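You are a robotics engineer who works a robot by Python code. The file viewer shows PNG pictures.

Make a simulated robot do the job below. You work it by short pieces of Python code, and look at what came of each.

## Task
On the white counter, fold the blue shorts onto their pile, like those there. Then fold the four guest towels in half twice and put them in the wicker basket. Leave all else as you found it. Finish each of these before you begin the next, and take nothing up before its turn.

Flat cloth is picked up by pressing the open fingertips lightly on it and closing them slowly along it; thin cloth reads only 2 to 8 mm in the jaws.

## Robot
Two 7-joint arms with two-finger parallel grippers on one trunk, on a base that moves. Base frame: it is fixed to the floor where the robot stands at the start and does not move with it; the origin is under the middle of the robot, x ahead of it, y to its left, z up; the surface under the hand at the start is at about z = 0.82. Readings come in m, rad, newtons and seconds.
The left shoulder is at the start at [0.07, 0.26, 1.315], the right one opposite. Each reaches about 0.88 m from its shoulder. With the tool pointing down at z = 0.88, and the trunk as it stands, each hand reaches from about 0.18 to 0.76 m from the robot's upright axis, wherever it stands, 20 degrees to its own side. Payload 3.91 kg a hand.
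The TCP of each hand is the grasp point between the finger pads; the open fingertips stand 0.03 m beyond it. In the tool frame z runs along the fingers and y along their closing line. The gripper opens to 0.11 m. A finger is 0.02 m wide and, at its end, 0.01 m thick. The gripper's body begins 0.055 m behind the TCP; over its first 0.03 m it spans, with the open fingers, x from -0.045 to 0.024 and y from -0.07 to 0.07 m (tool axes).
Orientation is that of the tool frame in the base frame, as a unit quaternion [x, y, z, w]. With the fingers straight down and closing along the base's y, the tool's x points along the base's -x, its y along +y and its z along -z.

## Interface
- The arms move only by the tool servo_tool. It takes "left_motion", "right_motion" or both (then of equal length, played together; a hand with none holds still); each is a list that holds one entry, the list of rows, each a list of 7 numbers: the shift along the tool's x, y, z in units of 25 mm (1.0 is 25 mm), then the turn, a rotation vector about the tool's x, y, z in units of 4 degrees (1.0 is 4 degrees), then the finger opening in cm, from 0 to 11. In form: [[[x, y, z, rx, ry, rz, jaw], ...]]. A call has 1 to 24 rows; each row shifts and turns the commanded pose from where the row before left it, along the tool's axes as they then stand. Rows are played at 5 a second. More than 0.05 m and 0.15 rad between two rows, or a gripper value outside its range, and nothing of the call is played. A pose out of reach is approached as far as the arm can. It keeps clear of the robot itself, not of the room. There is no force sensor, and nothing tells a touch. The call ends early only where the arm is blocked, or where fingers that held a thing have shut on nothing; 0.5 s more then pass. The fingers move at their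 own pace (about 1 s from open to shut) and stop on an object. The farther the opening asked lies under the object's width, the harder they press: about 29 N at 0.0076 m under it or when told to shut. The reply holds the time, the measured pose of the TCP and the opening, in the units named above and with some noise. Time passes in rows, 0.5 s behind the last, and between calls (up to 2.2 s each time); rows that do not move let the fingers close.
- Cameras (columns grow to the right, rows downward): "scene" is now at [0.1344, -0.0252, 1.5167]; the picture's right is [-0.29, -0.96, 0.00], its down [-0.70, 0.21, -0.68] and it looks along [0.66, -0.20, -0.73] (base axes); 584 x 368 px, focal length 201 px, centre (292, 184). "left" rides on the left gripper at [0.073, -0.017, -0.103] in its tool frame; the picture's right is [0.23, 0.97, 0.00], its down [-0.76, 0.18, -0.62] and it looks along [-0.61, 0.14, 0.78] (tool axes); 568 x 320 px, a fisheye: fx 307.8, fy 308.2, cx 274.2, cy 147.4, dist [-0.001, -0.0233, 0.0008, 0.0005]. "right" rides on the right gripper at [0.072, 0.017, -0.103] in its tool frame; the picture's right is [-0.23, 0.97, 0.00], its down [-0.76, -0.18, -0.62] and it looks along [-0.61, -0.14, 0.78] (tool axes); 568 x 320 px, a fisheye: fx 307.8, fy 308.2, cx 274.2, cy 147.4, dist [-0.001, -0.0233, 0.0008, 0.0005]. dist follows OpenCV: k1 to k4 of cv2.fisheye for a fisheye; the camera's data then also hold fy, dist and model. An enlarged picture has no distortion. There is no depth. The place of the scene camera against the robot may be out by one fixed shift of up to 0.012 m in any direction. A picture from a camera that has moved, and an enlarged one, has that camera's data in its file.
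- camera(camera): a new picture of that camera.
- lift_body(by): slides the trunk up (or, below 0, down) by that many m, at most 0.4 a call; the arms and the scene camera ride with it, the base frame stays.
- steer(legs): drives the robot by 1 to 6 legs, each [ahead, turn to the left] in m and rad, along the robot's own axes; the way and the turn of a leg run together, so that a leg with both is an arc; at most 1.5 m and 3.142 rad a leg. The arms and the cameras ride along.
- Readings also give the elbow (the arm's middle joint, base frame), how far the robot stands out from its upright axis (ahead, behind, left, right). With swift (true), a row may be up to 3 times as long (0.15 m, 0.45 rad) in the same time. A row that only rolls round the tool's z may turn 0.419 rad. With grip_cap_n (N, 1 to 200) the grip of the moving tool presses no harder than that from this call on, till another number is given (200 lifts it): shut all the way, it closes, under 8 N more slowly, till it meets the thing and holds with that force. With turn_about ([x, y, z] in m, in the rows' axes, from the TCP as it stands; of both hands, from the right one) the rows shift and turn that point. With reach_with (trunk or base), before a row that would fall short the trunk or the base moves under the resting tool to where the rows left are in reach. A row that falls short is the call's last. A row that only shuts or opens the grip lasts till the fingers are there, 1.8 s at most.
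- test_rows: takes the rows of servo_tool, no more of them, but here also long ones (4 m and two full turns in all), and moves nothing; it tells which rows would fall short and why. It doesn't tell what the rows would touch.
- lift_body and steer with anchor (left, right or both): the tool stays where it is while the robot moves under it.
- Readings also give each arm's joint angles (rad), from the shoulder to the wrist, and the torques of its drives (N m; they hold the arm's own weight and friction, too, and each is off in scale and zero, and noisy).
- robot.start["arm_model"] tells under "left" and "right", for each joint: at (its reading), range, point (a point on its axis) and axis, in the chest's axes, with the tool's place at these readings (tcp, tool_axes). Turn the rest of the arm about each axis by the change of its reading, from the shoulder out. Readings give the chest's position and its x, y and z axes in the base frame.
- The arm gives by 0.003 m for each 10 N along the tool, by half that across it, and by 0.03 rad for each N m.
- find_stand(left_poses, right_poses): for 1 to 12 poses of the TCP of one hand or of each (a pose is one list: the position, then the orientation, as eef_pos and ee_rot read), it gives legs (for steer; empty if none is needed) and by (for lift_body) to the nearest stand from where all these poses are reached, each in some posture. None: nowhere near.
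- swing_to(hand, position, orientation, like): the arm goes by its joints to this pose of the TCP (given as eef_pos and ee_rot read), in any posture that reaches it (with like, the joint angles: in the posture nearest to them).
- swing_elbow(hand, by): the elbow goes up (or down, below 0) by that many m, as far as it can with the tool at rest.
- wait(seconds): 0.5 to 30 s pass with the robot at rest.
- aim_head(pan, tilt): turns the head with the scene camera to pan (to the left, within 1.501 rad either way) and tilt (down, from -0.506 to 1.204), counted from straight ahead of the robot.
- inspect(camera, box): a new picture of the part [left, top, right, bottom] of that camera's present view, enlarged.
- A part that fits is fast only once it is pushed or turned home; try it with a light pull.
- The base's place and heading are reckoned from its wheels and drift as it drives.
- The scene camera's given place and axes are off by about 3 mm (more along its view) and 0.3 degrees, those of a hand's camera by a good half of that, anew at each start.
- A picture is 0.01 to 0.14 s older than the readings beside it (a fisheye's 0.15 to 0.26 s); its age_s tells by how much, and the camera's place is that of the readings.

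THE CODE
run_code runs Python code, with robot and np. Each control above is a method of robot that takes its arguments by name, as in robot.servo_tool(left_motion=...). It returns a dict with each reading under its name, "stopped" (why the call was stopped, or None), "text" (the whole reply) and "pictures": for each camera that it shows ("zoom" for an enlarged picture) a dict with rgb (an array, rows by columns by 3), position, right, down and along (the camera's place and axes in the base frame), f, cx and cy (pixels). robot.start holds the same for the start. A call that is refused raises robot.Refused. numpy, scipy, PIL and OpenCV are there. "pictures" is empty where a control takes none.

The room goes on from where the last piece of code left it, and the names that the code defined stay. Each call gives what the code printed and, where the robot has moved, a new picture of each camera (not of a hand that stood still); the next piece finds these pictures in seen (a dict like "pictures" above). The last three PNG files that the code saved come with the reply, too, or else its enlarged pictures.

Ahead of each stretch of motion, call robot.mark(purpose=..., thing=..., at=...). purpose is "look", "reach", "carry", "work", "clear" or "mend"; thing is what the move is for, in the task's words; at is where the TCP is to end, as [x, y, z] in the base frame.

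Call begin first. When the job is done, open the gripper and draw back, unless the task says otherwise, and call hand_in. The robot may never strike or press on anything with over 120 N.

Request:
begin()

```text
The code runs in /workdir/runs/start0.
time_s: 0.0
left_eef_pos: [0.4738, 0.2308, 1.4675]
left_ee_rot: [0.0, 1.0, 0.001, -0.001]
left_opening: 0.11
left_joint angles: [2.784, 0.126, -2.527, 1.375, -1.459, 1.265, 2.243]
left_joint torques: [12.67, -0.42, 3.79, -4.46, -0.07, 0.09, -0.04]
left_elbow: [0.226, 0.29, 1.659]
right_eef_pos: [0.3695, -0.1125, 1.4838]
right_ee_rot: [-0.001, 1.0, 0.0, 0.001]
right_opening: 0.11
right_joint angles: [2.894, 0.141, -2.079, 1.623, -1.393, 1.281, 2.8]
right_joint torques: [8.28, 2.29, 1.26, -7.92, 0.01, -0.02, 0.07]
right_elbow: [0.177, -0.287, 1.678]
trunk travel left (down, up): [-0.825, 0.115]
robot x, y, heading: [-0.0013, -0.0014, -0.003]
stands out: [0.53, 0.28, 0.37, 0.36]
chest position: [0.0001, 0.0, 1.3145]
chest axes: [[1.0, 0.0, -0.0001], [0.0, 1.0, 0.0], [0.0001, 0.0, 1.0]]
head pan, tilt: [-0.291, 0.817]
at 0 s; pictures: scene, right, left
```

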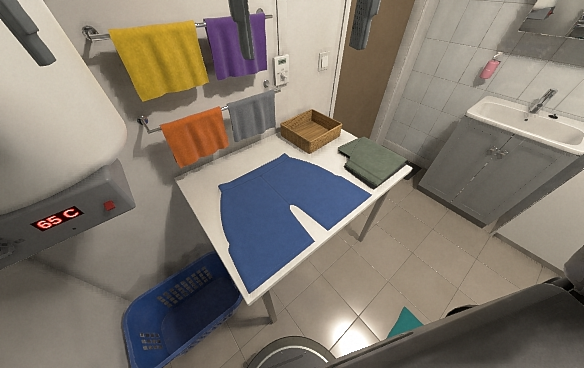

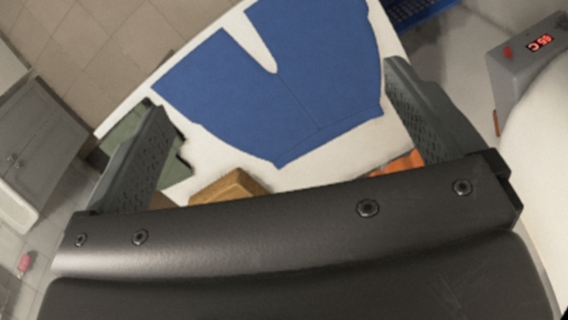

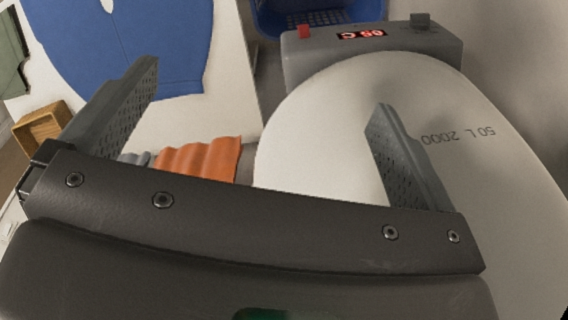

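```python
import numpy as np, cv2
from PIL import Image
print(robot.start.keys())
for k,v in robot.start['pictures'].items():
    print(k,{a:(b if a!='rgb' else b.shape) for a,b in v.items()})
print(robot.start['arm_model'])
S0=robot.start['pictures']['scene']
r=robot.inspect(camera='scene',box=[320,120,430,200]);Z1=r['pictures']['zoom'];print(r['text'], {a:(b if a!='rgb' else b.shape) for a,b in Z1.items()})
r=robot.inspect(camera='scene',box=[160,100,430,320]);Z2=r['pictures']['zoom']
r=robot.inspect(camera='scene',box=[70,0,310,180]);Z3=r['pictures']['zoom']
```

```text
dict_keys(['stopped', 'text', 'time_s', 'left_eef_pos', 'left_ee_rot', 'left_opening', 'left_joint angles', 'left_joint torques', 'left_elbow', 'right_eef_pos', 'right_ee_rot', 'right_opening', 'right_joint angles', 'right_joint torques', 'right_elbow', 'trunk travel left (down, up)', 'robot x, y, heading', 'stands out', 'chest position', 'chest axes', 'head pan, tilt', 'pictures', 'arm_model'])
scene {'position': array([ 0.1344, -0.0252,  1.5167]), 'right': array([-0.2878, -0.9577,  0.    ]), 'down': array([-0.6985,  0.2098, -0.6842]), 'along': array([ 0.6552, -0.1969, -0.7293]), 'f': 201.2, 'cx': 292.0, 'cy': 184.0, 'age_s': 0.098, 'rgb': (368, 584, 3)}
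right {'position': array([ 0.2975, -0.0956,  1.5861]), 'right': array([0.2287, 0.9735, 0.0019]), 'down': array([ 0.7604, -0.1798,  0.6241]), 'along': array([ 0.6079, -0.1412, -0.7814]), 'f': 307.8, 'cx': 274.2, 'cy': 147.4, 'fy': 308.2, 'dist': array([-0.001 , -0.0233,  0.0008,  0.0005]), 'model': 'fisheye', 'age_s': 0.201, 'rgb': (320, 568, 3)}
left {'position': array([0.4012, 0.2134, 1.5704]), 'right': array([-0.224 ,  0.9746,  0.0022]), 'down': array([0.7624, 0.1738, 0.6233]), 'along': array([ 0.607 ,  0.1414, -0.782 ]), 'f': 307.8, 'cx': 274.2, 'cy': 147.4, 'fy': 308.2, 'dist': array([-0.001 , -0.0233,  0.0008,  0.0005]), 'model': 'fisheye', 'age_s': 0.168, 'rgb': (320, 568, 3)}
{'left': {'at': [2.7831, 0.12584, -2.52724, 1.37549, -1.45944, 1.26554, 2.24292], 'range': [[-1.15192, 2.96706], [-0.40143, 2.56563], [-2.56563, 2.56563], [0.03491, 2.51327], [-1.46608, 1.46608], [-2.00713, 2.00713], [-3.00197, 3.00197]], 'point': [[0.0699, 0.1878, 0.0001], [0.0699, 0.2601, 0.0001], [0.1094, 0.2744, 0.1055], [0.2261, 0.2899, 0.3448], [0.4276, 0.1726, 0.3664], [0.4737, 0.2305, 0.3431], [0.4736, 0.2305, 0.2881]], 'axis': [[0.0, -1.0, 0.0], [-0.9364, 0.0, 0.3508], [-0.348, -0.1255, -0.929], [0.5038, 0.8107, -0.2983], [-0.1881, -0.2341, -0.9539], [-0.782, 0.6233, 0.0012], [0.0007, -0.001, 1.0]], 'slides': [False, False, False, False, False, False, False], 'tcp': [0.4735, 0.2307, 0.1531], 'tool_axes': [[-1.0, 0.0008, 0.0007], [0.0008, 1.0, 0.001], [-0.0007, 0.001, -1.0]]}, 'right': {'at': [2.8941, 0.14207, -2.07939, 1.62298, -1.39277, 1.28072, 2.79951], 'range': [[-1.15192, 2.96706], [-0.40143, 2.56563], [-2.56563, 2.56563], [0.03491, 2.51327], [-1.46608, 1.46608], [-2.00713, 2.00713], [-3.00197, 3.00197]], 'point': [[0.0699, -0.1878, 0.0001], [0.0699, -0.2602, 0.0001], [0.0974, -0.2763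, 0.109], [0.1772, -0.287, 0.3633], [0.299, -0.0879, 0.3816], [0.3691, -0.1127, 0.3595], [0.3691, -0.1126, 0.3045]], 'axis': [[0.0, -1.0, 0.0], [0.9696, 0.0, -0.2449], [0.2424, -0.1416, 0.9598], [-0.83, 0.482, 0.2807], [0.2683, -0.0964, 0.9585], [0.3344, 0.9424, 0.0011], [0.0013, 0.0007, -1.0]], 'slides': [False, False, False, False, False, False, False], 'tcp': [0.3693, -0.1125, 0.1695], 'tool_axes': [[-1.0, -0.0011, -0.0013], [-0.0011, 1.0, 0.0007], [0.0013, 0.0007, -1.0]]}}
4.60 times; it has an f, cx and cy of its own {'position': array([ 0.1344, -0.0252,  1.5167]), 'right': array([-0.2878, -0.9577,  0.    ]), 'down': array([-0.6985,  0.2098, -0.6842]), 'along': array([ 0.6552, -0.1969, -0.7293]), 'f': 925.6, 'cx': -89.8, 'cy': 294.4, 'age_s': 0.098, 'rgb': (368, 584, 3)}
at 0 s; pictures: 002_zoom.png, 003_zoom.png, 004_zoom.png
```

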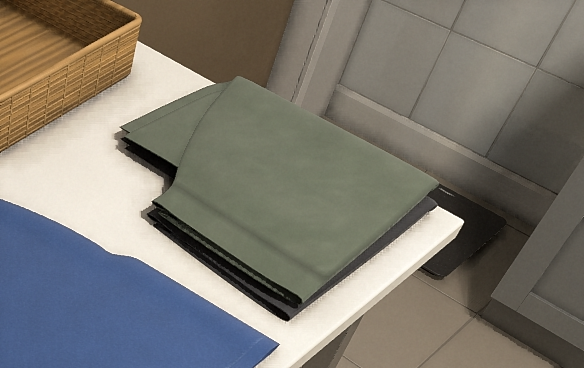

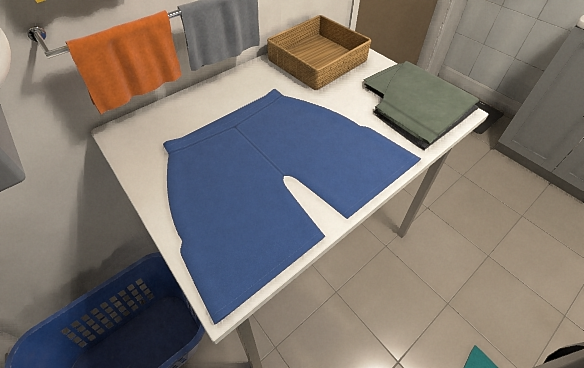

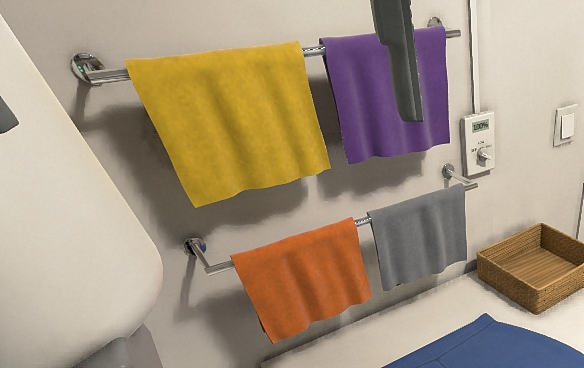

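```python
def ray(P,u,v):
    if P.get('model')=='fisheye':
        K=np.array([[P['f'],0,P['cx']],[0,P['fy'],P['cy']],[0,0,1.]])
        p=cv2.fisheye.undistortPoints(np.array([[[u,v]]],float),K,np.array(P['dist'],float))[0,0]
        x,y=p
    else:
        x=(u-P['cx'])/P['f'];y=(v-P['cy'])/P['f']
    d=np.array(P['along'])+x*np.array(P['right'])+y*np.array(P['down'])
    return d/np.linalg.norm(d)
def bp(P,u,v,z=0.82):
    d=ray(P,u,v);o=np.array(P['position']);return o+d*(z-o[2])/d[2]
def proj(P,X):
    X=np.atleast_2d(np.array(X,float))-np.array(P['position'])
    c=np.stack([X@P['right'],X@P['down'],X@P['along']],-1)
    if P.get('model')=='fisheye':
        r=np.hypot(c[:,0],c[:,1]);th=np.arctan2(r,c[:,2]);k=P['dist']
        td=th*(1+k[0]*th**2+k[1]*th**4+k[2]*th**6+k[3]*th**8)
        s=td/np.maximum(r,1e-9)
        return np.stack([P['f']*s*c[:,0]+P['cx'],P['fy']*s*c[:,1]+P['cy']],-1)
    zz=np.where(c[:,2]>1e-3,c[:,2],1e-3)
    return np.stack([P['f']*c[:,0]/zz+P['cx'],P['f']*c[:,1]/zz+P['cy']],-1)
def tri(obs):
    A=np.zeros((3,3));b=np.zeros(3)
    for P,u,v in obs:
        d=ray(P,u,v);M=np.eye(3)-np.outer(d,d);A+=M;b+=M@np.array(P['position'])
    X=np.linalg.solve(A,b)
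    return X,[np.round(proj(P,X)[0]-[u,v],1) for P,u,v in obs]
def topview(P,x0,x1,y0,y1,z=0.82,res=0.0015,name='top.png',grid=0.1):
    xs=np.arange(x1,x0,-res);ys=np.arange(y1,y0,-res)
    XX,YY=np.meshgrid(xs,ys,indexing='ij')
    uv=proj(P,np.stack([XX.ravel(),YY.ravel(),np.full(XX.size,z)],-1)).reshape(len(xs),len(ys),2).astype(np.float32)
    im=cv2.remap(np.ascontiguousarray(P['rgb']),uv[...,0],uv[...,1],cv2.INTER_CUBIC)
    im=im.copy()
    if grid:
        for x in np.arange(np.ceil(x0/grid)*grid,x1,grid):
            r=int(round((x1-x)/res));cv2.line(im,(0,r),(12,r),(255,0,0),1);cv2.putText(im,'%.2f'%x,(14,r+4),0,0.4,(255,0,0),1)
            for y in np.arange(np.ceil(y0/grid)*grid,y1,grid):
                c=int(round((y1-y)/res));cv2.drawMarker(im,(c,r),(255,0,0),0,5,1)
        for y in np.arange(np.ceil(y0/grid)*grid,y1,grid):
            c=int(round((y1-y)/res));cv2.putText(im,'%.2f'%y,(c-15,12),0,0.4,(255,0,0),1)
    if name: Image.fromarray(im).save(name)
    return im
np.set_printoptions(precision=4,suppress=True,linewidth=150)
topview(Z2,0.2,1.3,-0.9,0.3,name='top.png')
for n,p in dict(FL=(216,343),BL=(91,132),FR=(489,113)).items(): print(n,bp(Z2,*p))
for n,p in dict(wl=(163,143),wr=(276,89),ll=(214,324),lli=(325,236),rli=(348,219),rl=(420,158),cr=(285,176)).items(): print(n,bp(Z2,*p))
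```

```text
FL [0.315 0.055 0.82 ]
BL [0.9567 0.3226 0.82  ]
FR [ 0.6926 -0.8413  0.82  ]
wl [0.8516 0.1242 0.82  ]
wr [ 0.9949 -0.2457  0.82  ]
ll [0.3473 0.0539 0.82  ]
lli [ 0.4547 -0.2104  0.82  ]
rli [ 0.4794 -0.2772  0.82  ]
rl [ 0.5945 -0.5393  0.82  ]
cr [ 0.6414 -0.1722  0.82  ]
at 0 s; pictures: top.png
```

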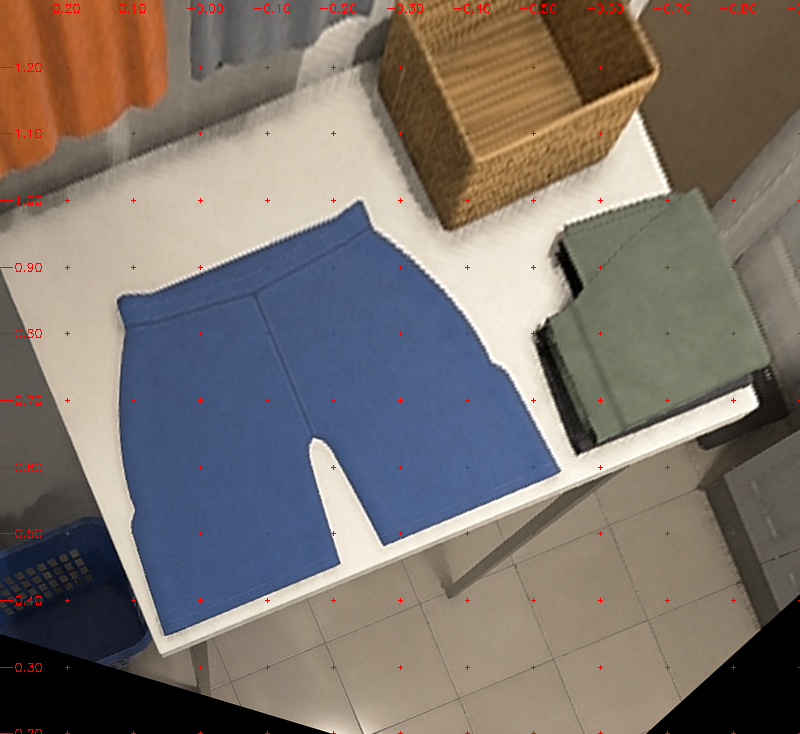

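```python
def zoom(cam,box,name=None,up=1):
    Z=robot.inspect(camera=cam,box=box)['pictures']['zoom']
    if name:
        im=Image.fromarray(Z['rgb']); im=im.resize((im.width*up,im.height*up),Image.LANCZOS); im.save(name)
    return Z
Zp=zoom('scene',[332,132,418,192],'a.png',2)
Zf=zoom('scene',[200,250,500,368],'b.png',2)
Zl=zoom('left',[0,0,280,190],'c.png',2)
for p in [(290,337),(247,362),(335,357),(404,307),(388,337),(421,323)]: print(p,bp(S0,*p,z=0.09),bp(S0,*p,z=0))
```

```text
(290, 337) [ 0.2793 -0.057   0.09  ] [ 0.2884 -0.059   0.    ]
(247, 362) [0.243  0.1917 0.09  ] [0.2499 0.2054 0.    ]
(335, 357) [ 0.1269 -0.2647  0.09  ] [ 0.1264 -0.2798  0.    ]
(404, 307) [ 0.2189 -0.7733  0.09  ] [ 0.2242 -0.8205  0.    ]
(388, 337) [ 0.1192 -0.5896  0.09  ] [ 0.1183 -0.6252  0.    ]
(421, 323) [ 0.1203 -0.8157  0.09  ] [ 0.1194 -0.8656  0.    ]
at 0 s; pictures: a.png, b.png, c.png
```

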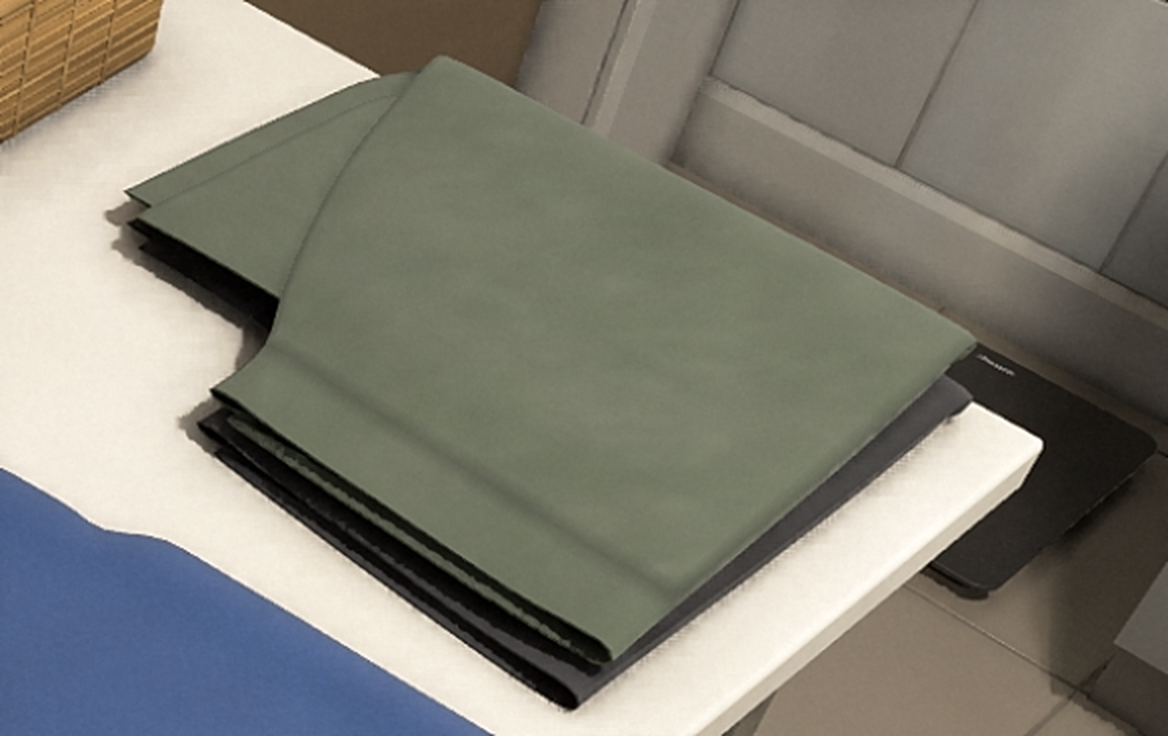

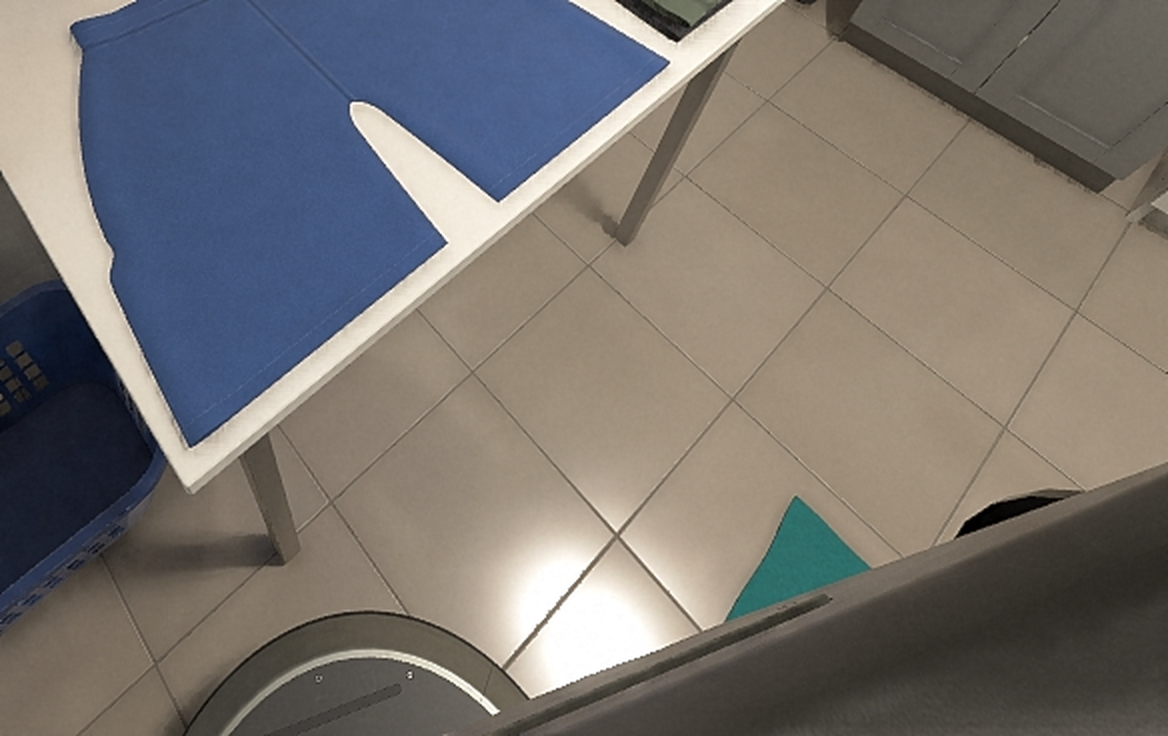

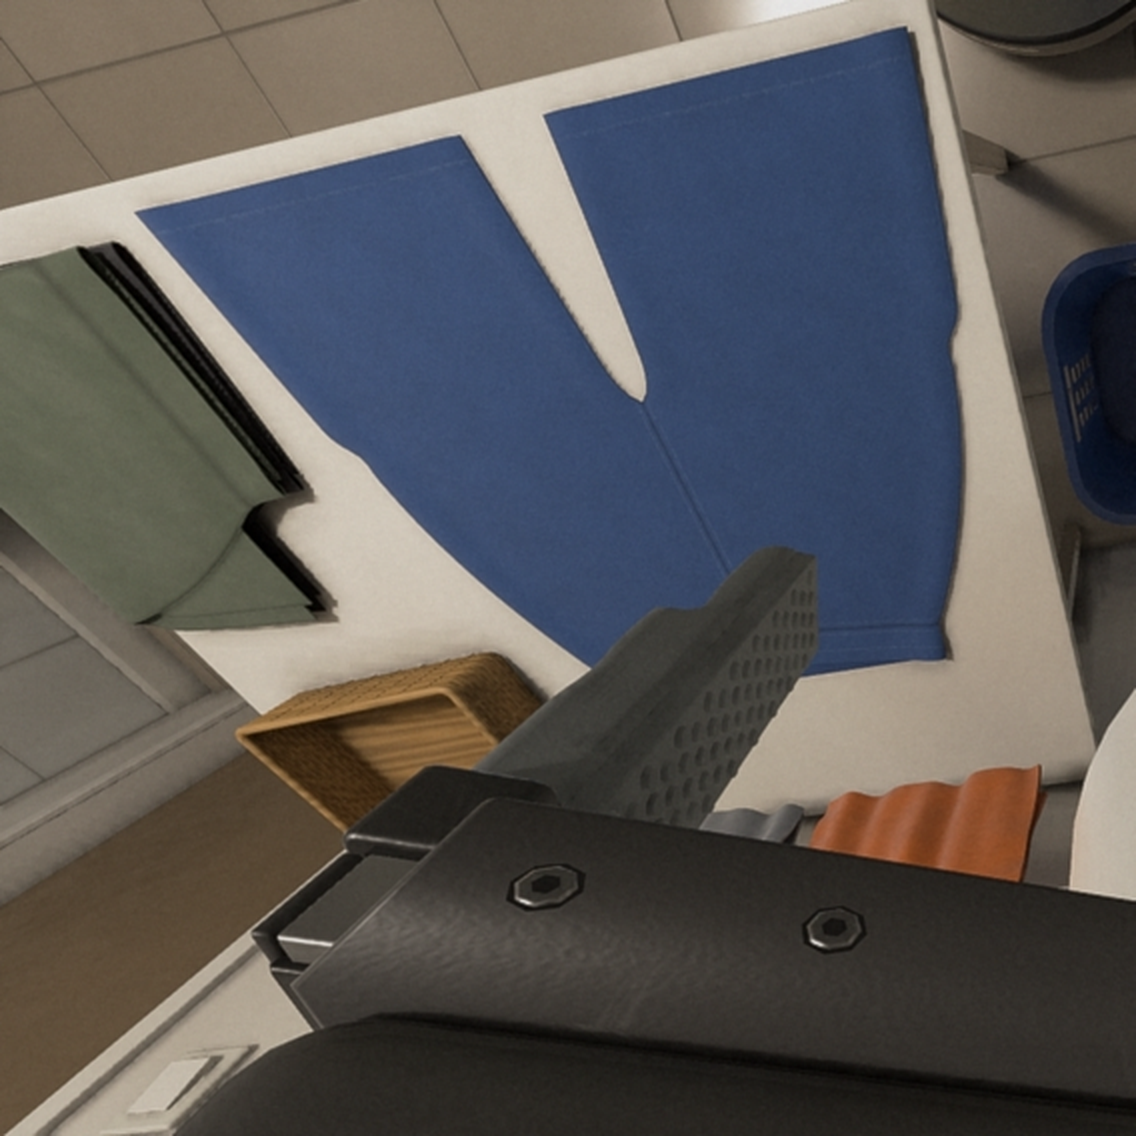

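```python
print(Zl['rgb'].shape)
prs=dict(ll=((214,324),(907,28)),lli=((325,236),(545,115)),rli=((348,219),(461,136)),rl=((420,158),(136,212)),cr=((285,176),(641,401)),wl=((163,143),(945,657)))
for n,(a,b) in prs.items():
    print(n,tri([(Z2,*a),(Zl,b[0]/2,b[1]/2)]))
for n,(a,b) in dict(pw_front=((611,660),(78,249)),pw_back=((212,390),(283,494)),phem=((125,191),(311,617)),pfold=((441,56),(140,624))).items():
    print(n,tri([(Zp,a[0]/2,a[1]/2),(Zl,b[0]/2,b[1]/2)]))
Zr=zoom('right',[80,0,440,210],'a.png',2)
Zt1=zoom('scene',[130,75,300,182],'b.png',2)
Zt2=zoom('scene',[75,0,290,110],'c.png',2)
```

```text
(568, 568, 3)
ll (array([0.3441, 0.0515, 0.8332]), [array([ 0.4, -0.6]), array([ 0.8, -0.6])])
lli (array([ 0.4502, -0.2076,  0.8289]), [array([-0.1,  0.2]), array([-0.3,  0.1])])
rli (array([ 0.4775, -0.2756,  0.8226]), [array([-0.2,  0.3]), array([-0.5,  0.2])])
rl (array([ 0.5806, -0.5234,  0.8389]), [array([-0.3,  0.6]), array([-1.3,  0.3])])
cr (array([ 0.6363, -0.1707,  0.8269]), [array([-0.,  0.]), array([-0., -0.])])
wl (array([0.8199, 0.118 , 0.8503]), [array([-0.1,  0.1]), array([-0.2,  0.1])])
pw_front (array([ 0.615 , -0.5728,  0.8453]), [array([-0.4,  0.8]), array([-0.5,  0.1])])
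pw_back (array([ 0.7857, -0.4944,  0.8532]), [array([-0.8,  1.6]), array([-0.9,  0.3])])
phem (array([ 0.9146, -0.5171,  0.8568]), [array([-0.3,  0.5]), array([-0.3,  0.1])])
pfold (array([ 0.9722, -0.7078,  0.8491]), [array([-2.5,  4.4]), array([-2.8,  1. ])])
at 0 s; pictures: a.png, b.png, c.png
```

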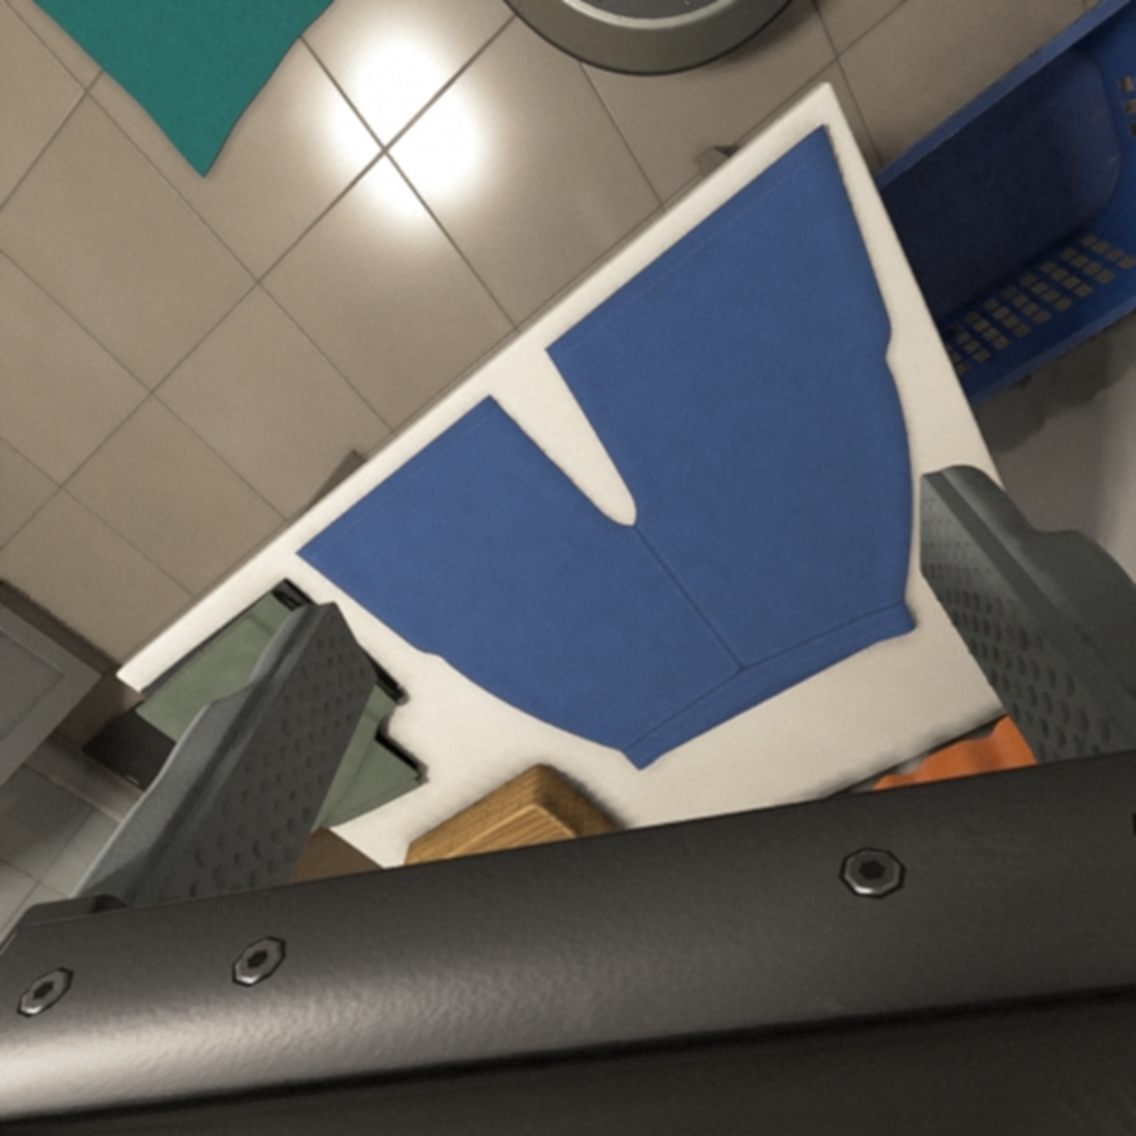

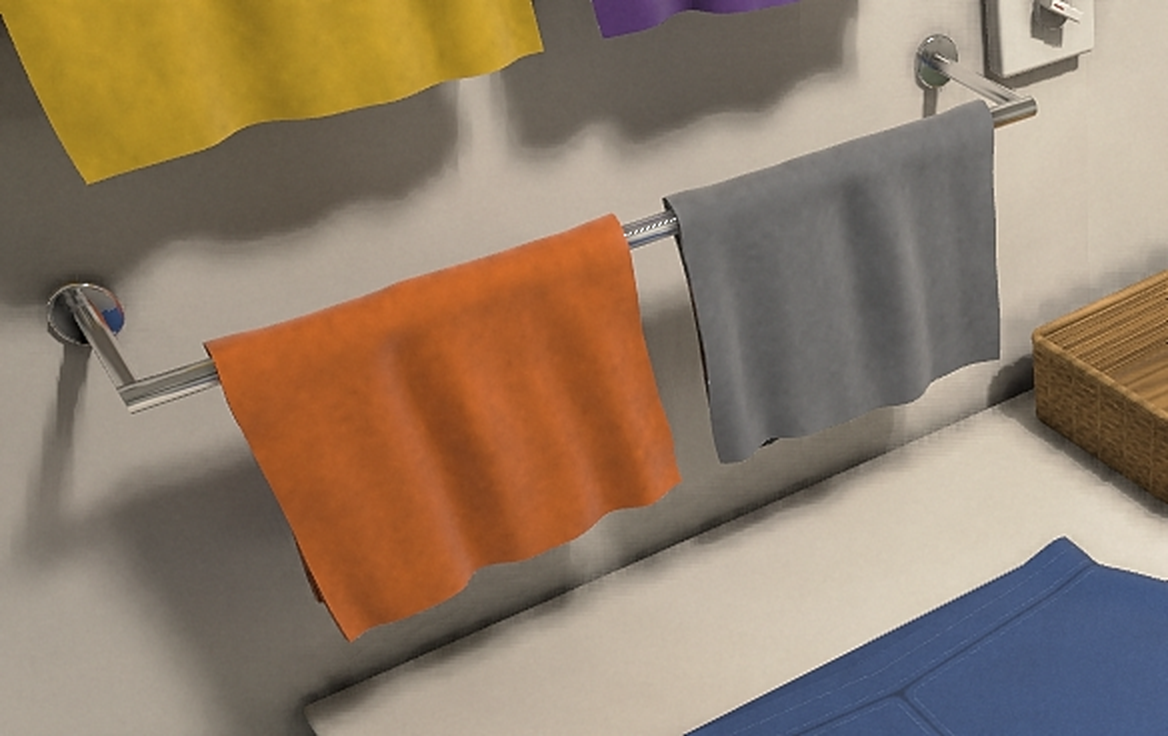

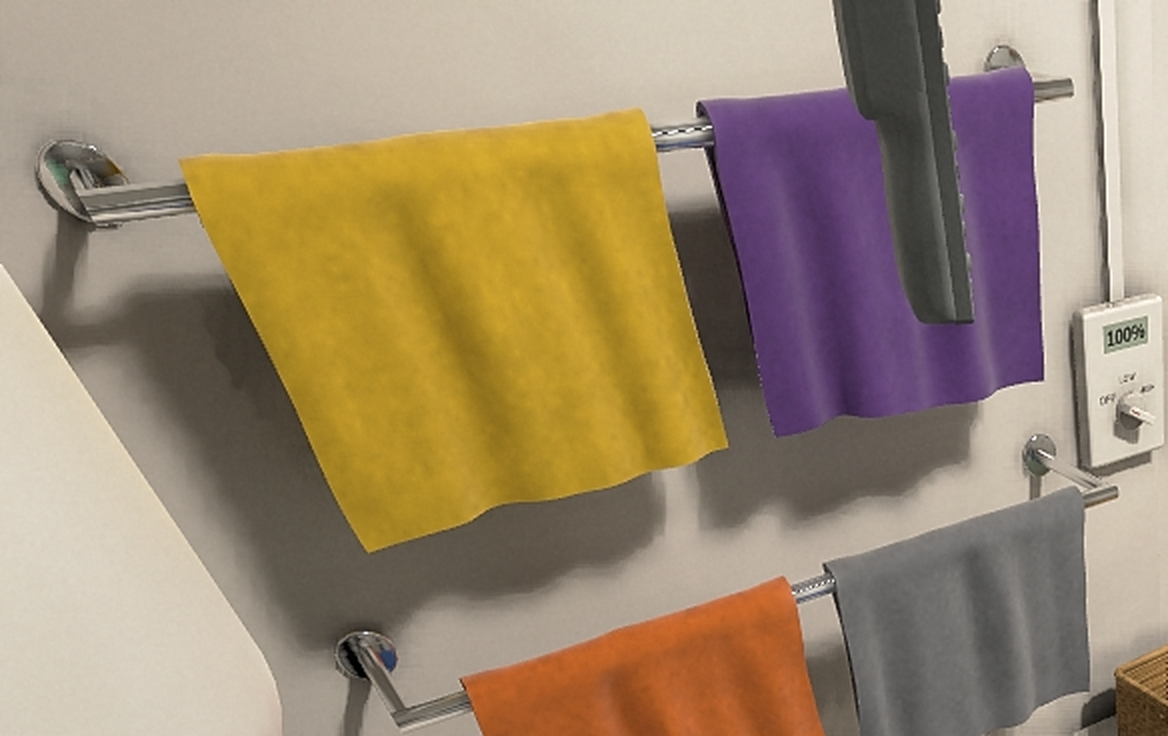

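```python
TH=0.396
O=np.array([0.315,0.055,0]);U=np.array([np.cos(TH),np.sin(TH),0]);V=np.array([-np.sin(TH),np.cos(TH),0]);EZ=np.array([0,0,1.])
def toC(X): X=np.array(X)-O;return np.array([X@U,X@V,X[2]])
def frC(c): return O+c[0]*U+c[1]*V+c[2]*EZ
def bpu(P,a,b,u):
    d=ray(P,a,b);o=np.array(P['position']);t=(u-(o-O)@U)/(d@U);return toC(o+t*d)
L0=robot.start['pictures']['left'];R0=robot.start['pictures']['right']
for n,(a,b,c) in dict(ll=((214,324),(907,28),(824,126)),lli=((325,236),(545,115),(547,349)),rli=((348,219),(461,136),(490,396)),rl=((420,158),(136,212),(297,552)),cr=((285,176),(641,401),(634,526)),wl=((163,143),(945,657),(914,627))).items():
    X,e=tri([(Z2,*a),(Zl,b[0]/2,b[1]/2),(Zr,c[0]/2,c[1]/2)]);print(n,toC(X),e, toC(bp(Zr,c[0]/2,c[1]/2,0.824)))
print('heater',toC(tri([(S0,56,218),(L0,360,35)])[0]), toC(tri([(S0,110,207),(L0,304,31)])[0]))
X,e=tri([(Zt1,350/2,640/2),(Zl,1040/2,766/2)]);print('orange BL',toC(X),e)
print('legs',toC(bp(Zf,283/2,562/2,0)),toC(bp(Zf,626/2,243/2,0)))
print('mat',[toC(bp(Zr,a/2,b/2,0)) for a,b in [(205,178),(335,0),(35,0)]])
print('robot',toC([0,0,0]))
print('basket bottom',[toC(bp(Z2,a,b,0.82)) for a,b in [(316,90),(367,61),(268,61)]])
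for z in [0.9,0.92]: print('basket top',z,[toC(bp(Z2,a,b,z)) for a,b in [(316,70),(371,39),(267,40),(320,15)]])
for u in [0.60,0.63]:
    print(u,'orange',[bpu(Zt1,a/2,b/2,u) for a,b in [(205,343),(615,214),(350,640),(680,482)]])
    print(u,'grey',[bpu(Zt1,a/2,b/2,u) for a,b in [(665,198),(985,99),(722,463),(1000,358)]])
    print(u,'yellow',[bpu(Zt2,a/2,b/2,u) for a,b in [(180,159),(640,109),(369,552),(728,447)]])
    print(u,'purple',[bpu(Zt2,a/2,b/2,u) for a,b in [(698,101),(1028,68),(776,437),(1044,380)]])
Zm=zoom('right',[0,0,260,110],'a.png',2)
Zh=zoom('left',[200,0,568,260],'b.png',2)
```

```text
ll [ 0.0266 -0.0149  0.8326] [array([ 0.4, -1.2]), array([0.9, 0.6]), array([-0.1, -1.6])] [ 0.0297 -0.0143  0.824 ]
lli [ 0.0245 -0.2945  0.8293] [array([-0.4, -0.2]), array([-0. ,  1.1]), array([-0.6, -1.2])] [ 0.0274 -0.296   0.824 ]
rli [ 0.024  -0.3666  0.8246] [array([-0.9, -0.3]), array([0. , 1.4]), array([-1.2, -1.5])] [ 0.0275 -0.3668  0.824 ]
rl [ 0.0226 -0.6369  0.8386] [array([-0.4,  0.4]), array([-1.1,  0.9]), array([-0.2, -0.6])] [ 0.0258 -0.6475  0.824 ]
cr [ 0.2107 -0.3312  0.8291] [array([-0.6, -0.6]), array([0.2, 1. ]), array([-1. , -1.5])] [ 0.2166 -0.3328  0.824 ]
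wl [ 0.4939 -0.139   0.8458] [array([0.5, 0.1]), array([-0.3,  0.8]), array([ 0.8, -0.8])] [ 0.5116 -0.1415  0.824 ]
heater [0.278  0.2119 1.1766] [0.2713 0.1359 1.1531]
orange BL [ 0.5769 -0.0429  0.9513] [array([ 0.7, -0.9]), array([ 0.6, -0.4])]
legs [ 0.0537 -0.0543  0.    ] [ 0.0499 -0.9337  0.    ]
mat [array([-0.4116, -0.771 ,  0.    ]), array([-0.4309, -0.4192,  0.    ]), array([-0.6978, -0.7879,  0.    ])]
robot [-0.3118  0.0708  0.    ]
basket bottom [array([ 0.4232, -0.6385,  0.82  ]), array([ 0.4292, -0.897 ,  0.82  ]), array([ 0.6584, -0.6181,  0.82  ])]
basket top 0.9 [array([ 0.4253, -0.6336,  0.9   ]), array([ 0.4392, -0.9085,  0.9   ]), array([ 0.6652, -0.623 ,  0.9   ]), array([ 0.6821, -0.8923,  0.9   ])]
basket top 0.92 [array([ 0.4051, -0.6132,  0.92  ]), array([ 0.4186, -0.8792,  0.92  ]), array([ 0.6373, -0.603 ,  0.92  ]), array([ 0.6536, -0.8635,  0.92  ])]
0.6 orange [array([ 0.6   , -0.0496,  1.1376]), array([ 0.6   , -0.2785,  1.1371]), array([ 0.6   , -0.0429,  0.9337]), array([ 0.6   , -0.2732,  0.9475])]
0.6 grey [array([ 0.6   , -0.3109,  1.1372]), array([ 0.6   , -0.5476,  1.1355]), array([ 0.6   , -0.3058,  0.9486]), array([ 0.6   , -0.5457,  0.9395])]
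0.6 yellow [array([ 0.6   , -0.0481,  1.4116]), array([ 0.6   , -0.2685,  1.4113]), array([ 0.6   , -0.0378,  1.2254]), array([ 0.6   , -0.2638,  1.2323])]
0.6 purple [array([ 0.6   , -0.3025,  1.412 ]), array([ 0.6   , -0.5298,  1.4103]), array([ 0.6   , -0.2984,  1.2309]), array([ 0.6   , -0.5223,  1.2226])]
0.63 orange [array([ 0.63  , -0.0513,  1.1234]), array([ 0.63  , -0.2889,  1.1228]), array([ 0.63  , -0.0443,  0.9117]), array([ 0.63  , -0.2833,  0.9261])]
0.63 grey [array([ 0.63  , -0.3225,  1.1229]), array([ 0.63  , -0.5681,  1.1212]), array([ 0.63  , -0.3171,  0.9272]), array([ 0.63  , -0.5661,  0.9177])]
0.63 yellow [array([ 0.63  , -0.0497,  1.4076]), array([ 0.63  , -0.2785,  1.4073]), array([ 0.63  , -0.0391,  1.2144]), array([ 0.63  , -0.2736,  1.2216])]
0.63 purple [array([ 0.63  , -0.3137,  1.408 ]), array([ 0.63  , -0.5496,  1.4063]), array([ 0.63  , -0.3094,  1.2201]), array([ 0.63  , -0.5418,  1.2116])]
at 0 s; pictures: a.png, b.png
```

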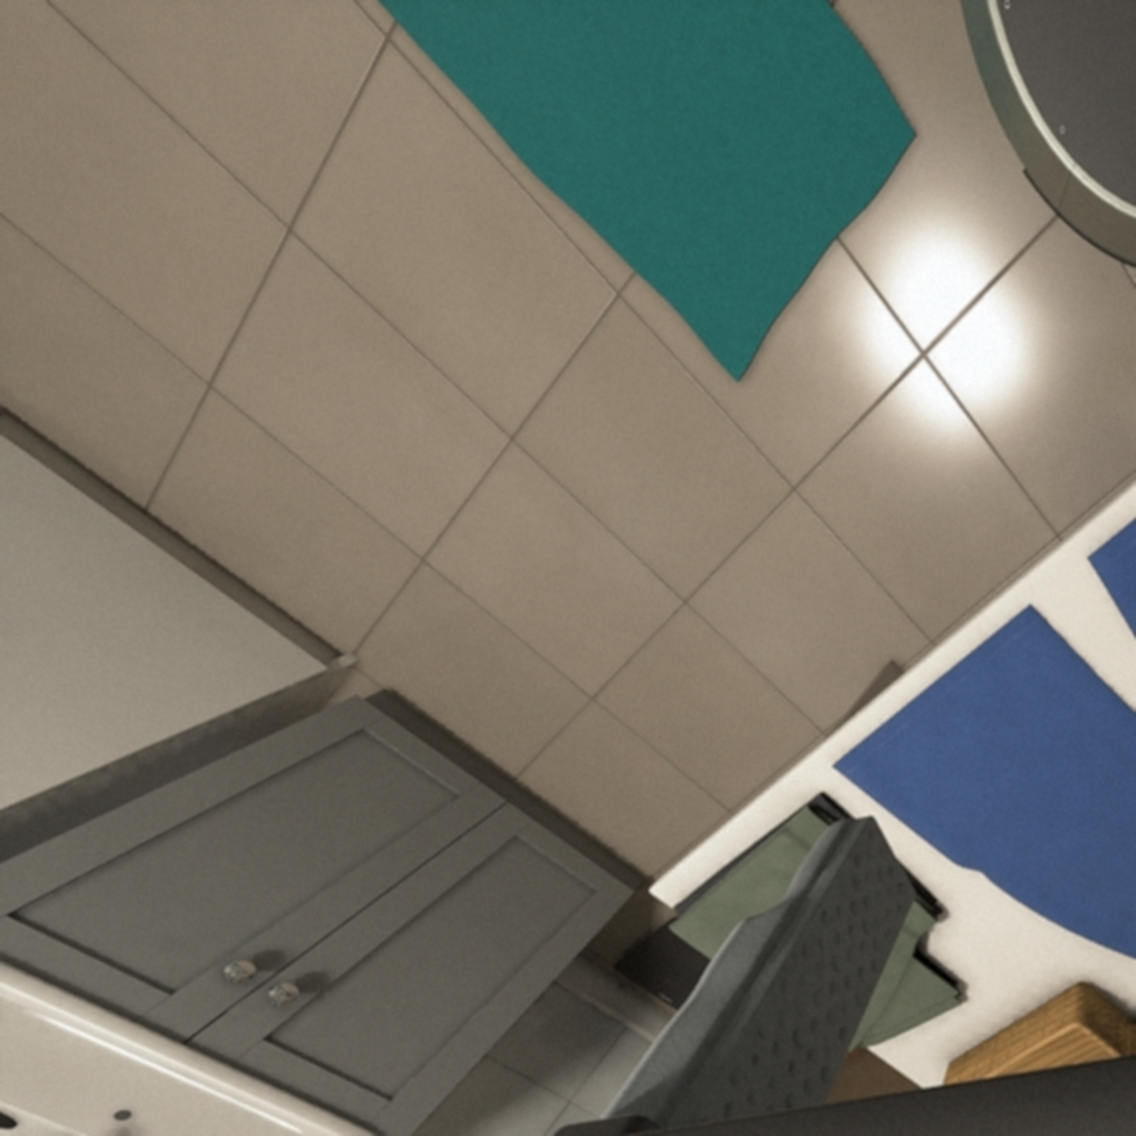

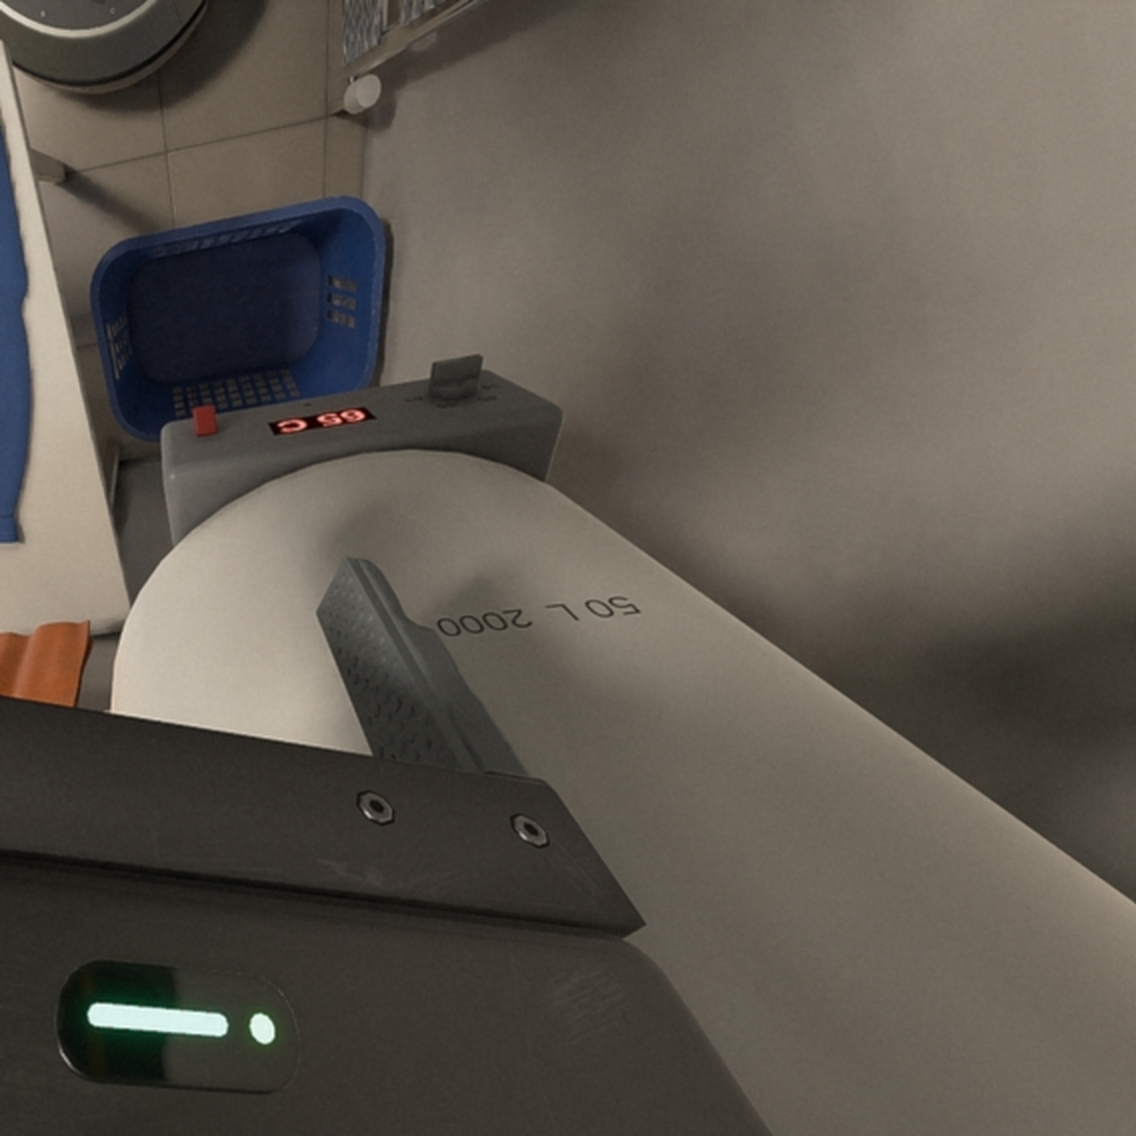

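```python
robot.mark(purpose='look',thing='floor and counter edge',at=list(robot.start['right_eef_pos']))
r=robot.aim_head(pan=-0.3,tilt=1.2)
print(r['text'])
```

```text
time_s: 1.3
left_eef_pos: [0.4739, 0.2307, 1.4674]
left_ee_rot: [0.0, 1.0, 0.001, -0.001]
left_opening: 0.11
left_joint angles: [2.784, 0.126, -2.527, 1.375, -1.459, 1.265, 2.243]
left_joint torques: [12.58, -0.7, 3.62, -4.43, -0.1, 0.13, -0.06]
left_elbow: [0.226, 0.29, 1.659]
right_eef_pos: [0.3696, -0.1125, 1.4838]
right_ee_rot: [-0.001, 1.0, 0.0, 0.001]
right_opening: 0.11
right_joint angles: [2.894, 0.141, -2.079, 1.623, -1.393, 1.281, 2.8]
right_joint torques: [8.14, 2.41, 1.16, -7.92, 0.0, -0.03, 0.08]
right_elbow: [0.177, -0.287, 1.678]
trunk travel left (down, up): [-0.825, 0.115]
robot x, y, heading: [-0.0013, -0.0014, -0.003]
stands out: [0.53, 0.28, 0.37, 0.36]
chest position: [0.0002, 0.0, 1.3145]
chest axes: [[1.0, 0.0, -0.0002], [0.0, 1.0, 0.0], [0.0002, 0.0, 1.0]]
head pan, tilt: [-0.3, 1.197]
at 1 s; pictures: scene
```

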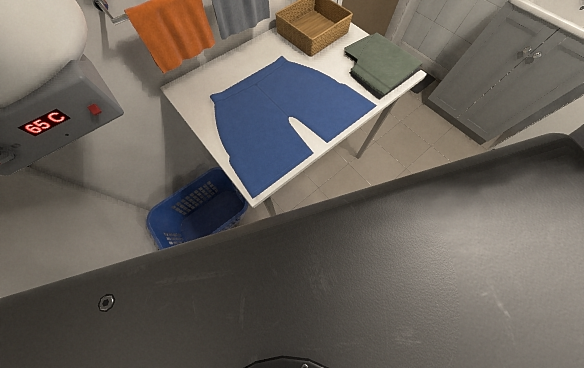

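```python
S1=seen['scene'];print(S1['position'],S1['along'])
def xz(P,a,b):
    d=ray(P,a,b);return np.array(P['position'])[[0,2]],d[[0,2]]/np.linalg.norm(d[[0,2]])
o1,d1=xz(S1,270,217);o0,d0=xz(S0,400,335)
print(o1,d1,xz(S1,100,268)[1],xz(S1,450,163)[1]);print(o0,d0,xz(S0,500,300)[1])
t=np.linalg.solve(np.stack([d1,-d0],1),o0-o1);print(o1+t[0]*d1)
from scipy.spatial.transform import Rotation as Rot, Slerp
from scipy.optimize import least_squares
AM=robot.start['arm_model']
def fk(h,q,full=False):
    m=AM[h];R=np.eye(3);t=np.zeros(3);pts=[]
    for i in range(7):
        p=np.array(m['point'][i]);a=np.array(m['axis'][i]);a=a/np.linalg.norm(a)
        pts.append(R@p+t)
        Ri=Rot.from_rotvec(a*(q[i]-m['at'][i])).as_matrix()
        t=t+R@(p-Ri@p);R=R@Ri
    P=R@np.array(m['tcp'])+t;Rt=R@np.array(m['tool_axes']).T
    return (P,Rt,np.array(pts)) if full else (P,Rt)
for h in ['left','right']:
    print(fk(h,[0,0,0,0,0,0,0],True))
print(robot.find_stand(left_poses=[[*frC([0.5,-0.15,0.85]),0,1,0,0]],right_poses=[[*frC([0.5,-0.52,0.85]),0,1,0,0]]))
```

```text
[ 0.108  -0.0178  1.4881] [ 0.3478 -0.1074 -0.9314]
[0.108  1.4881] [ 0.2298 -0.9732] [ 0.2313 -0.9729] [ 0.2279 -0.9737]
[0.1344 1.5167] [-0.0189 -0.9998] [-0.04   -0.9992]
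[0.1319 1.3867]
(array([ 0.07  ,  0.2602, -0.8779]), array([[-1.    , -0.    ,  0.0001],
       [-0.    ,  1.    , -0.0002],
       [-0.0001, -0.0002, -1.    ]]), array([[ 0.0699,  0.1878,  0.0001],
       [ 0.0699,  0.2601,  0.0001],
       [ 0.0699,  0.2602, -0.1134],
       [ 0.1009,  0.2602, -0.3782],
       [ 0.0699,  0.2602, -0.6103],
       [ 0.0699,  0.2602, -0.6879],
       [ 0.07  ,  0.2601, -0.7429]]))
(array([ 0.07  , -0.2603, -0.8779]), array([[-1.    ,  0.0001,  0.    ],
       [ 0.0001,  1.    ,  0.0001],
       [-0.    ,  0.0001, -1.    ]]), array([[ 0.0699, -0.1878,  0.0001],
       [ 0.0699, -0.2602,  0.0001],
       [ 0.0699, -0.2602, -0.1134],
       [ 0.101 , -0.2602, -0.3783],
       [ 0.0699, -0.2603, -0.6103],
       [ 0.0699, -0.2603, -0.6879],
       [ 0.07  , -0.2603, -0.7429]]))
{'stopped': None, 'text': 'legs: [[0.0, -0.695], [0.5858, 0.0], [0.0, 0.956]]\nby: -0.2', 'legs': [[0.0, -0.695], [0.5858, 0.0], [0.0, 0.956]], 'by': -0.2, 'pictures': {}}
at 1 s; pictures: scene
```

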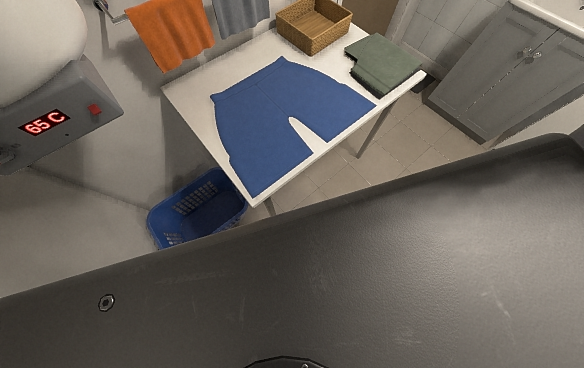

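```python
LO={h:np.array(AM[h]['range'])[:,0] for h in AM};HI={h:np.array(AM[h]['range'])[:,1] for h in AM}
_A={h:np.array([np.array(a)/np.linalg.norm(a) for a in AM[h]['axis']]) for h in AM}
_P={h:np.array(AM[h]['point']) for h in AM}
def rod(a,t):
    K=np.array([[0,-a[2],a[1]],[a[2],0,-a[0]],[-a[1],a[0],0]]);return np.eye(3)+np.sin(t)*K+(1-np.cos(t))*K@K
def fkj(h,q):
    m=AM[h];R=np.eye(3);t=np.zeros(3);pts=np.zeros((7,3));ax=np.zeros((7,3))
    for i in range(7):
        p=_P[h][i];a=_A[h][i];pts[i]=R@p+t;ax[i]=R@a
        Ri=rod(a,q[i]-m['at'][i]);t=t+R@(p-Ri@p);R=R@Ri
    P=R@np.array(m['tcp'])+t;Rt=R@np.array(m['tool_axes']).T
    J=np.vstack([np.cross(ax,P-pts).T,ax.T])
    return P,Rt,pts,J
def ik(h,p,R,q0,it=60,mg=0.05):
    q=np.clip(np.array(q0,float),LO[h]+mg,HI[h]-mg);W=np.array([1,1,1,.3,.3,.3])
    for k in range(it):
        P,Rt,pts,J=fkj(h,q);e=np.r_[p-P,Rot.from_matrix(R@Rt.T).as_rotvec()]*W
        if np.linalg.norm(e)<3e-4: break
        Jw=J*W[:,None];act=np.ones(7)
        for _ in range(3):
            Ja=Jw*act;dq=Ja.T@np.linalg.solve(Ja@Ja.T+1e-4*np.eye(6),e)
            bad=((q+dq<LO[h]+mg)&(q<=LO[h]+mg+1e-6))|((q+dq>HI[h]-mg)&(q>=HI[h]-mg-1e-6))
            if not (bad&(act>0)).any(): break
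            act[bad]=0
        dq*=min(1,0.4/max(1e-9,np.abs(dq).max()));q=np.clip(q+dq,LO[h]+mg,HI[h]-mg)
    return q,np.linalg.norm(e),pts
rng=np.random.default_rng(0)
def margin(h,q): return min((q-LO[h]).min(),(HI[h]-q).min())
def iks(h,p,R,n=14):
    out=[]
    for k in range(n):
        q,e,pts=ik(h,p,R,rng.uniform(LO[h],HI[h])*np.array([1,.6,1,1,.7,.7,1]))
        if e<1e-3: out.append((margin(h,q),q,pts))
    return sorted(out,key=lambda a:-a[0])
def Rz(a): return rod([0,0,1],a)
def toolR(zdir,ydir):
    z=np.array(zdir,float);z/=np.linalg.norm(z);y=np.array(ydir,float);y-=z*(y@z);y/=np.linalg.norm(y);return np.stack([np.cross(y,z),y,z],1)
def C2chest(st,p,R):
    u0,v0,psi,zc=st;M=Rz(-psi);return M@(np.array(p)-[u0,v0,zc]),M@R
d=np.radians
def show(st,h,p,R,n=14):
    s=iks(h,*C2chest(st,p,R),n)
    if not s: return 'X'
    return 'm%.2f q%s el%s'%(s[0][0],np.round(s[0][1],2),np.round(s[0][2][3],2))
for v0 in [-0.5,-0.58]:
  for zc in [1.2,1.31]:
    print('v0',v0,'zc',zc)
    for psi in [40,55]:
        st=(-0.19,v0,d(psi),zc);R=toolR([0,0,-1],[-1,0,0])
        print(' start',psi,'L',show(st,'left',[0.06,-0.03,0.85],R),'| R',show(st,'right',[0.48,-0.155,0.85],R))
    for psi in [0,15]:
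        st=(-0.19,v0,d(psi),zc)
        print(' end',psi,'L',show(st,'left',[0.06,-0.635,0.86],R),'| R',show(st,'right',[0.48,-0.51,0.86],toolR([0,0.4,-1],[-1,0,0])))
for px in [(1136,0),(1136,100),(1000,0)]: print(bp(Zm,px[0]/2,px[1]/2,0.8),bp(Zm,px[0]/2,px[1]/2,0.3))
```

```text
v0 -0.5 zc 1.2
 start 40 L m0.32 q[ 1.65  0.45 -2.02  1.82 -1.15 -0.03 -2.49] el[0.42 0.4  0.01] | R m0.24 q[ 1.21 -0.14 -0.05  0.27  0.03 -1.49 -0.76] el[ 0.43 -0.21 -0.1 ]
 start 55 L m0.21 q[ 1.57  0.11 -1.89  1.47 -1.26  0.03 -2.74] el[ 0.45  0.27 -0.01] | R m0.29 q[ 1.57  0.35 -2.12  0.74 -1.18  0.39  1.43] el[ 0.43 -0.37 -0.02]
 end 0 L X | R m0.33 q[ 1.57 -0.07 -2.21  0.76 -0.71  0.65  1.14] el[ 0.45 -0.21 -0.02]
 end 15 L X | R m0.11 q[ 1.67 -0.3   2.26  1.13  1.22  0.04  2.54] el[ 0.44 -0.17  0.02]
v0 -0.5 zc 1.31
 start 40 L m0.15 q[ 1.59  0.28 -2.42  1.65 -0.73 -0.04 -2.5 ] el[ 0.44  0.35 -0.02] | R X
 start 55 L m0.15 q[ 0.42 -0.16 -0.41  1.4   0.11 -1.86  0.94] el[ 0.25  0.19 -0.33] | R m0.18 q[ 1.3   0.15 -2.38  0.29 -0.94  0.67  1.43] el[ 0.43 -0.3  -0.12]
 end 0 L X | R m0.09 q[ 1.08 -0.22  0.08  0.13 -0.46 -1.11 -0.99] el[ 0.41 -0.18 -0.15]
 end 15 L X | R m0.56 q[ 1.37  0.35 -2.    1.   -0.71  0.3   1.05] el[ 0.42 -0.36 -0.09]
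v0 -0.58 zc 1.2
 start 40 L X | R X
 start 55 L m0.06 q[ 1.63  0.11 -2.07  1.24 -1.12  0.21 -2.94] el[0.45 0.28 0.01] | R m0.42 q[ 1.12  0.08  0.04  0.46 -0.19 -1.59 -0.51] el[ 0.42 -0.29 -0.13]
 end 0 L m0.05 q[ 1.52 -0.35 -1.83  2.09 -1.39 -0.16 -0.72] el[ 0.41  0.1  -0.03] | R m0.05 q[ 1.48 -0.35 -2.39  0.34 -0.67  0.88  1.23] el[ 0.41 -0.11 -0.06]
 end 15 L X | R m0.31 q[ 1.4   0.25 -1.53  0.95 -1.16  0.09  0.95] el[ 0.44 -0.32 -0.06]
v0 -0.58 zc 1.31
 start 40 L m0.11 q[ 0.39  0.   -0.01  1.51  0.03 -1.89  0.85] el[ 0.24  0.26 -0.34] | R X
 start 55 L m0.25 q[ 0.59 -0.15 -0.35  1.15  0.42 -1.76  0.57] el[ 0.3   0.19 -0.29] | R X
 end 0 L m0.09 q[ 1.24 -0.31 -2.01  1.85 -1.34 -0.39 -0.96] el[ 0.4   0.12 -0.13] | R X
 end 15 L X | R m0.54 q[ 1.34  0.14 -2.01  0.78 -0.74  0.35  1.08] el[ 0.44 -0.28 -0.1 ]
[ 0.14   -0.0814  0.8   ] [ 0.0397 -0.0724  0.3   ]
[ 0.1841 -0.0931  0.8   ] [ 0.112  -0.0916  0.3   ]
[ 0.1195 -0.1687  0.8   ] [ 0.0063 -0.2151  0.3   ]
at 1 s; pictures: none, as the robot has not moved
```

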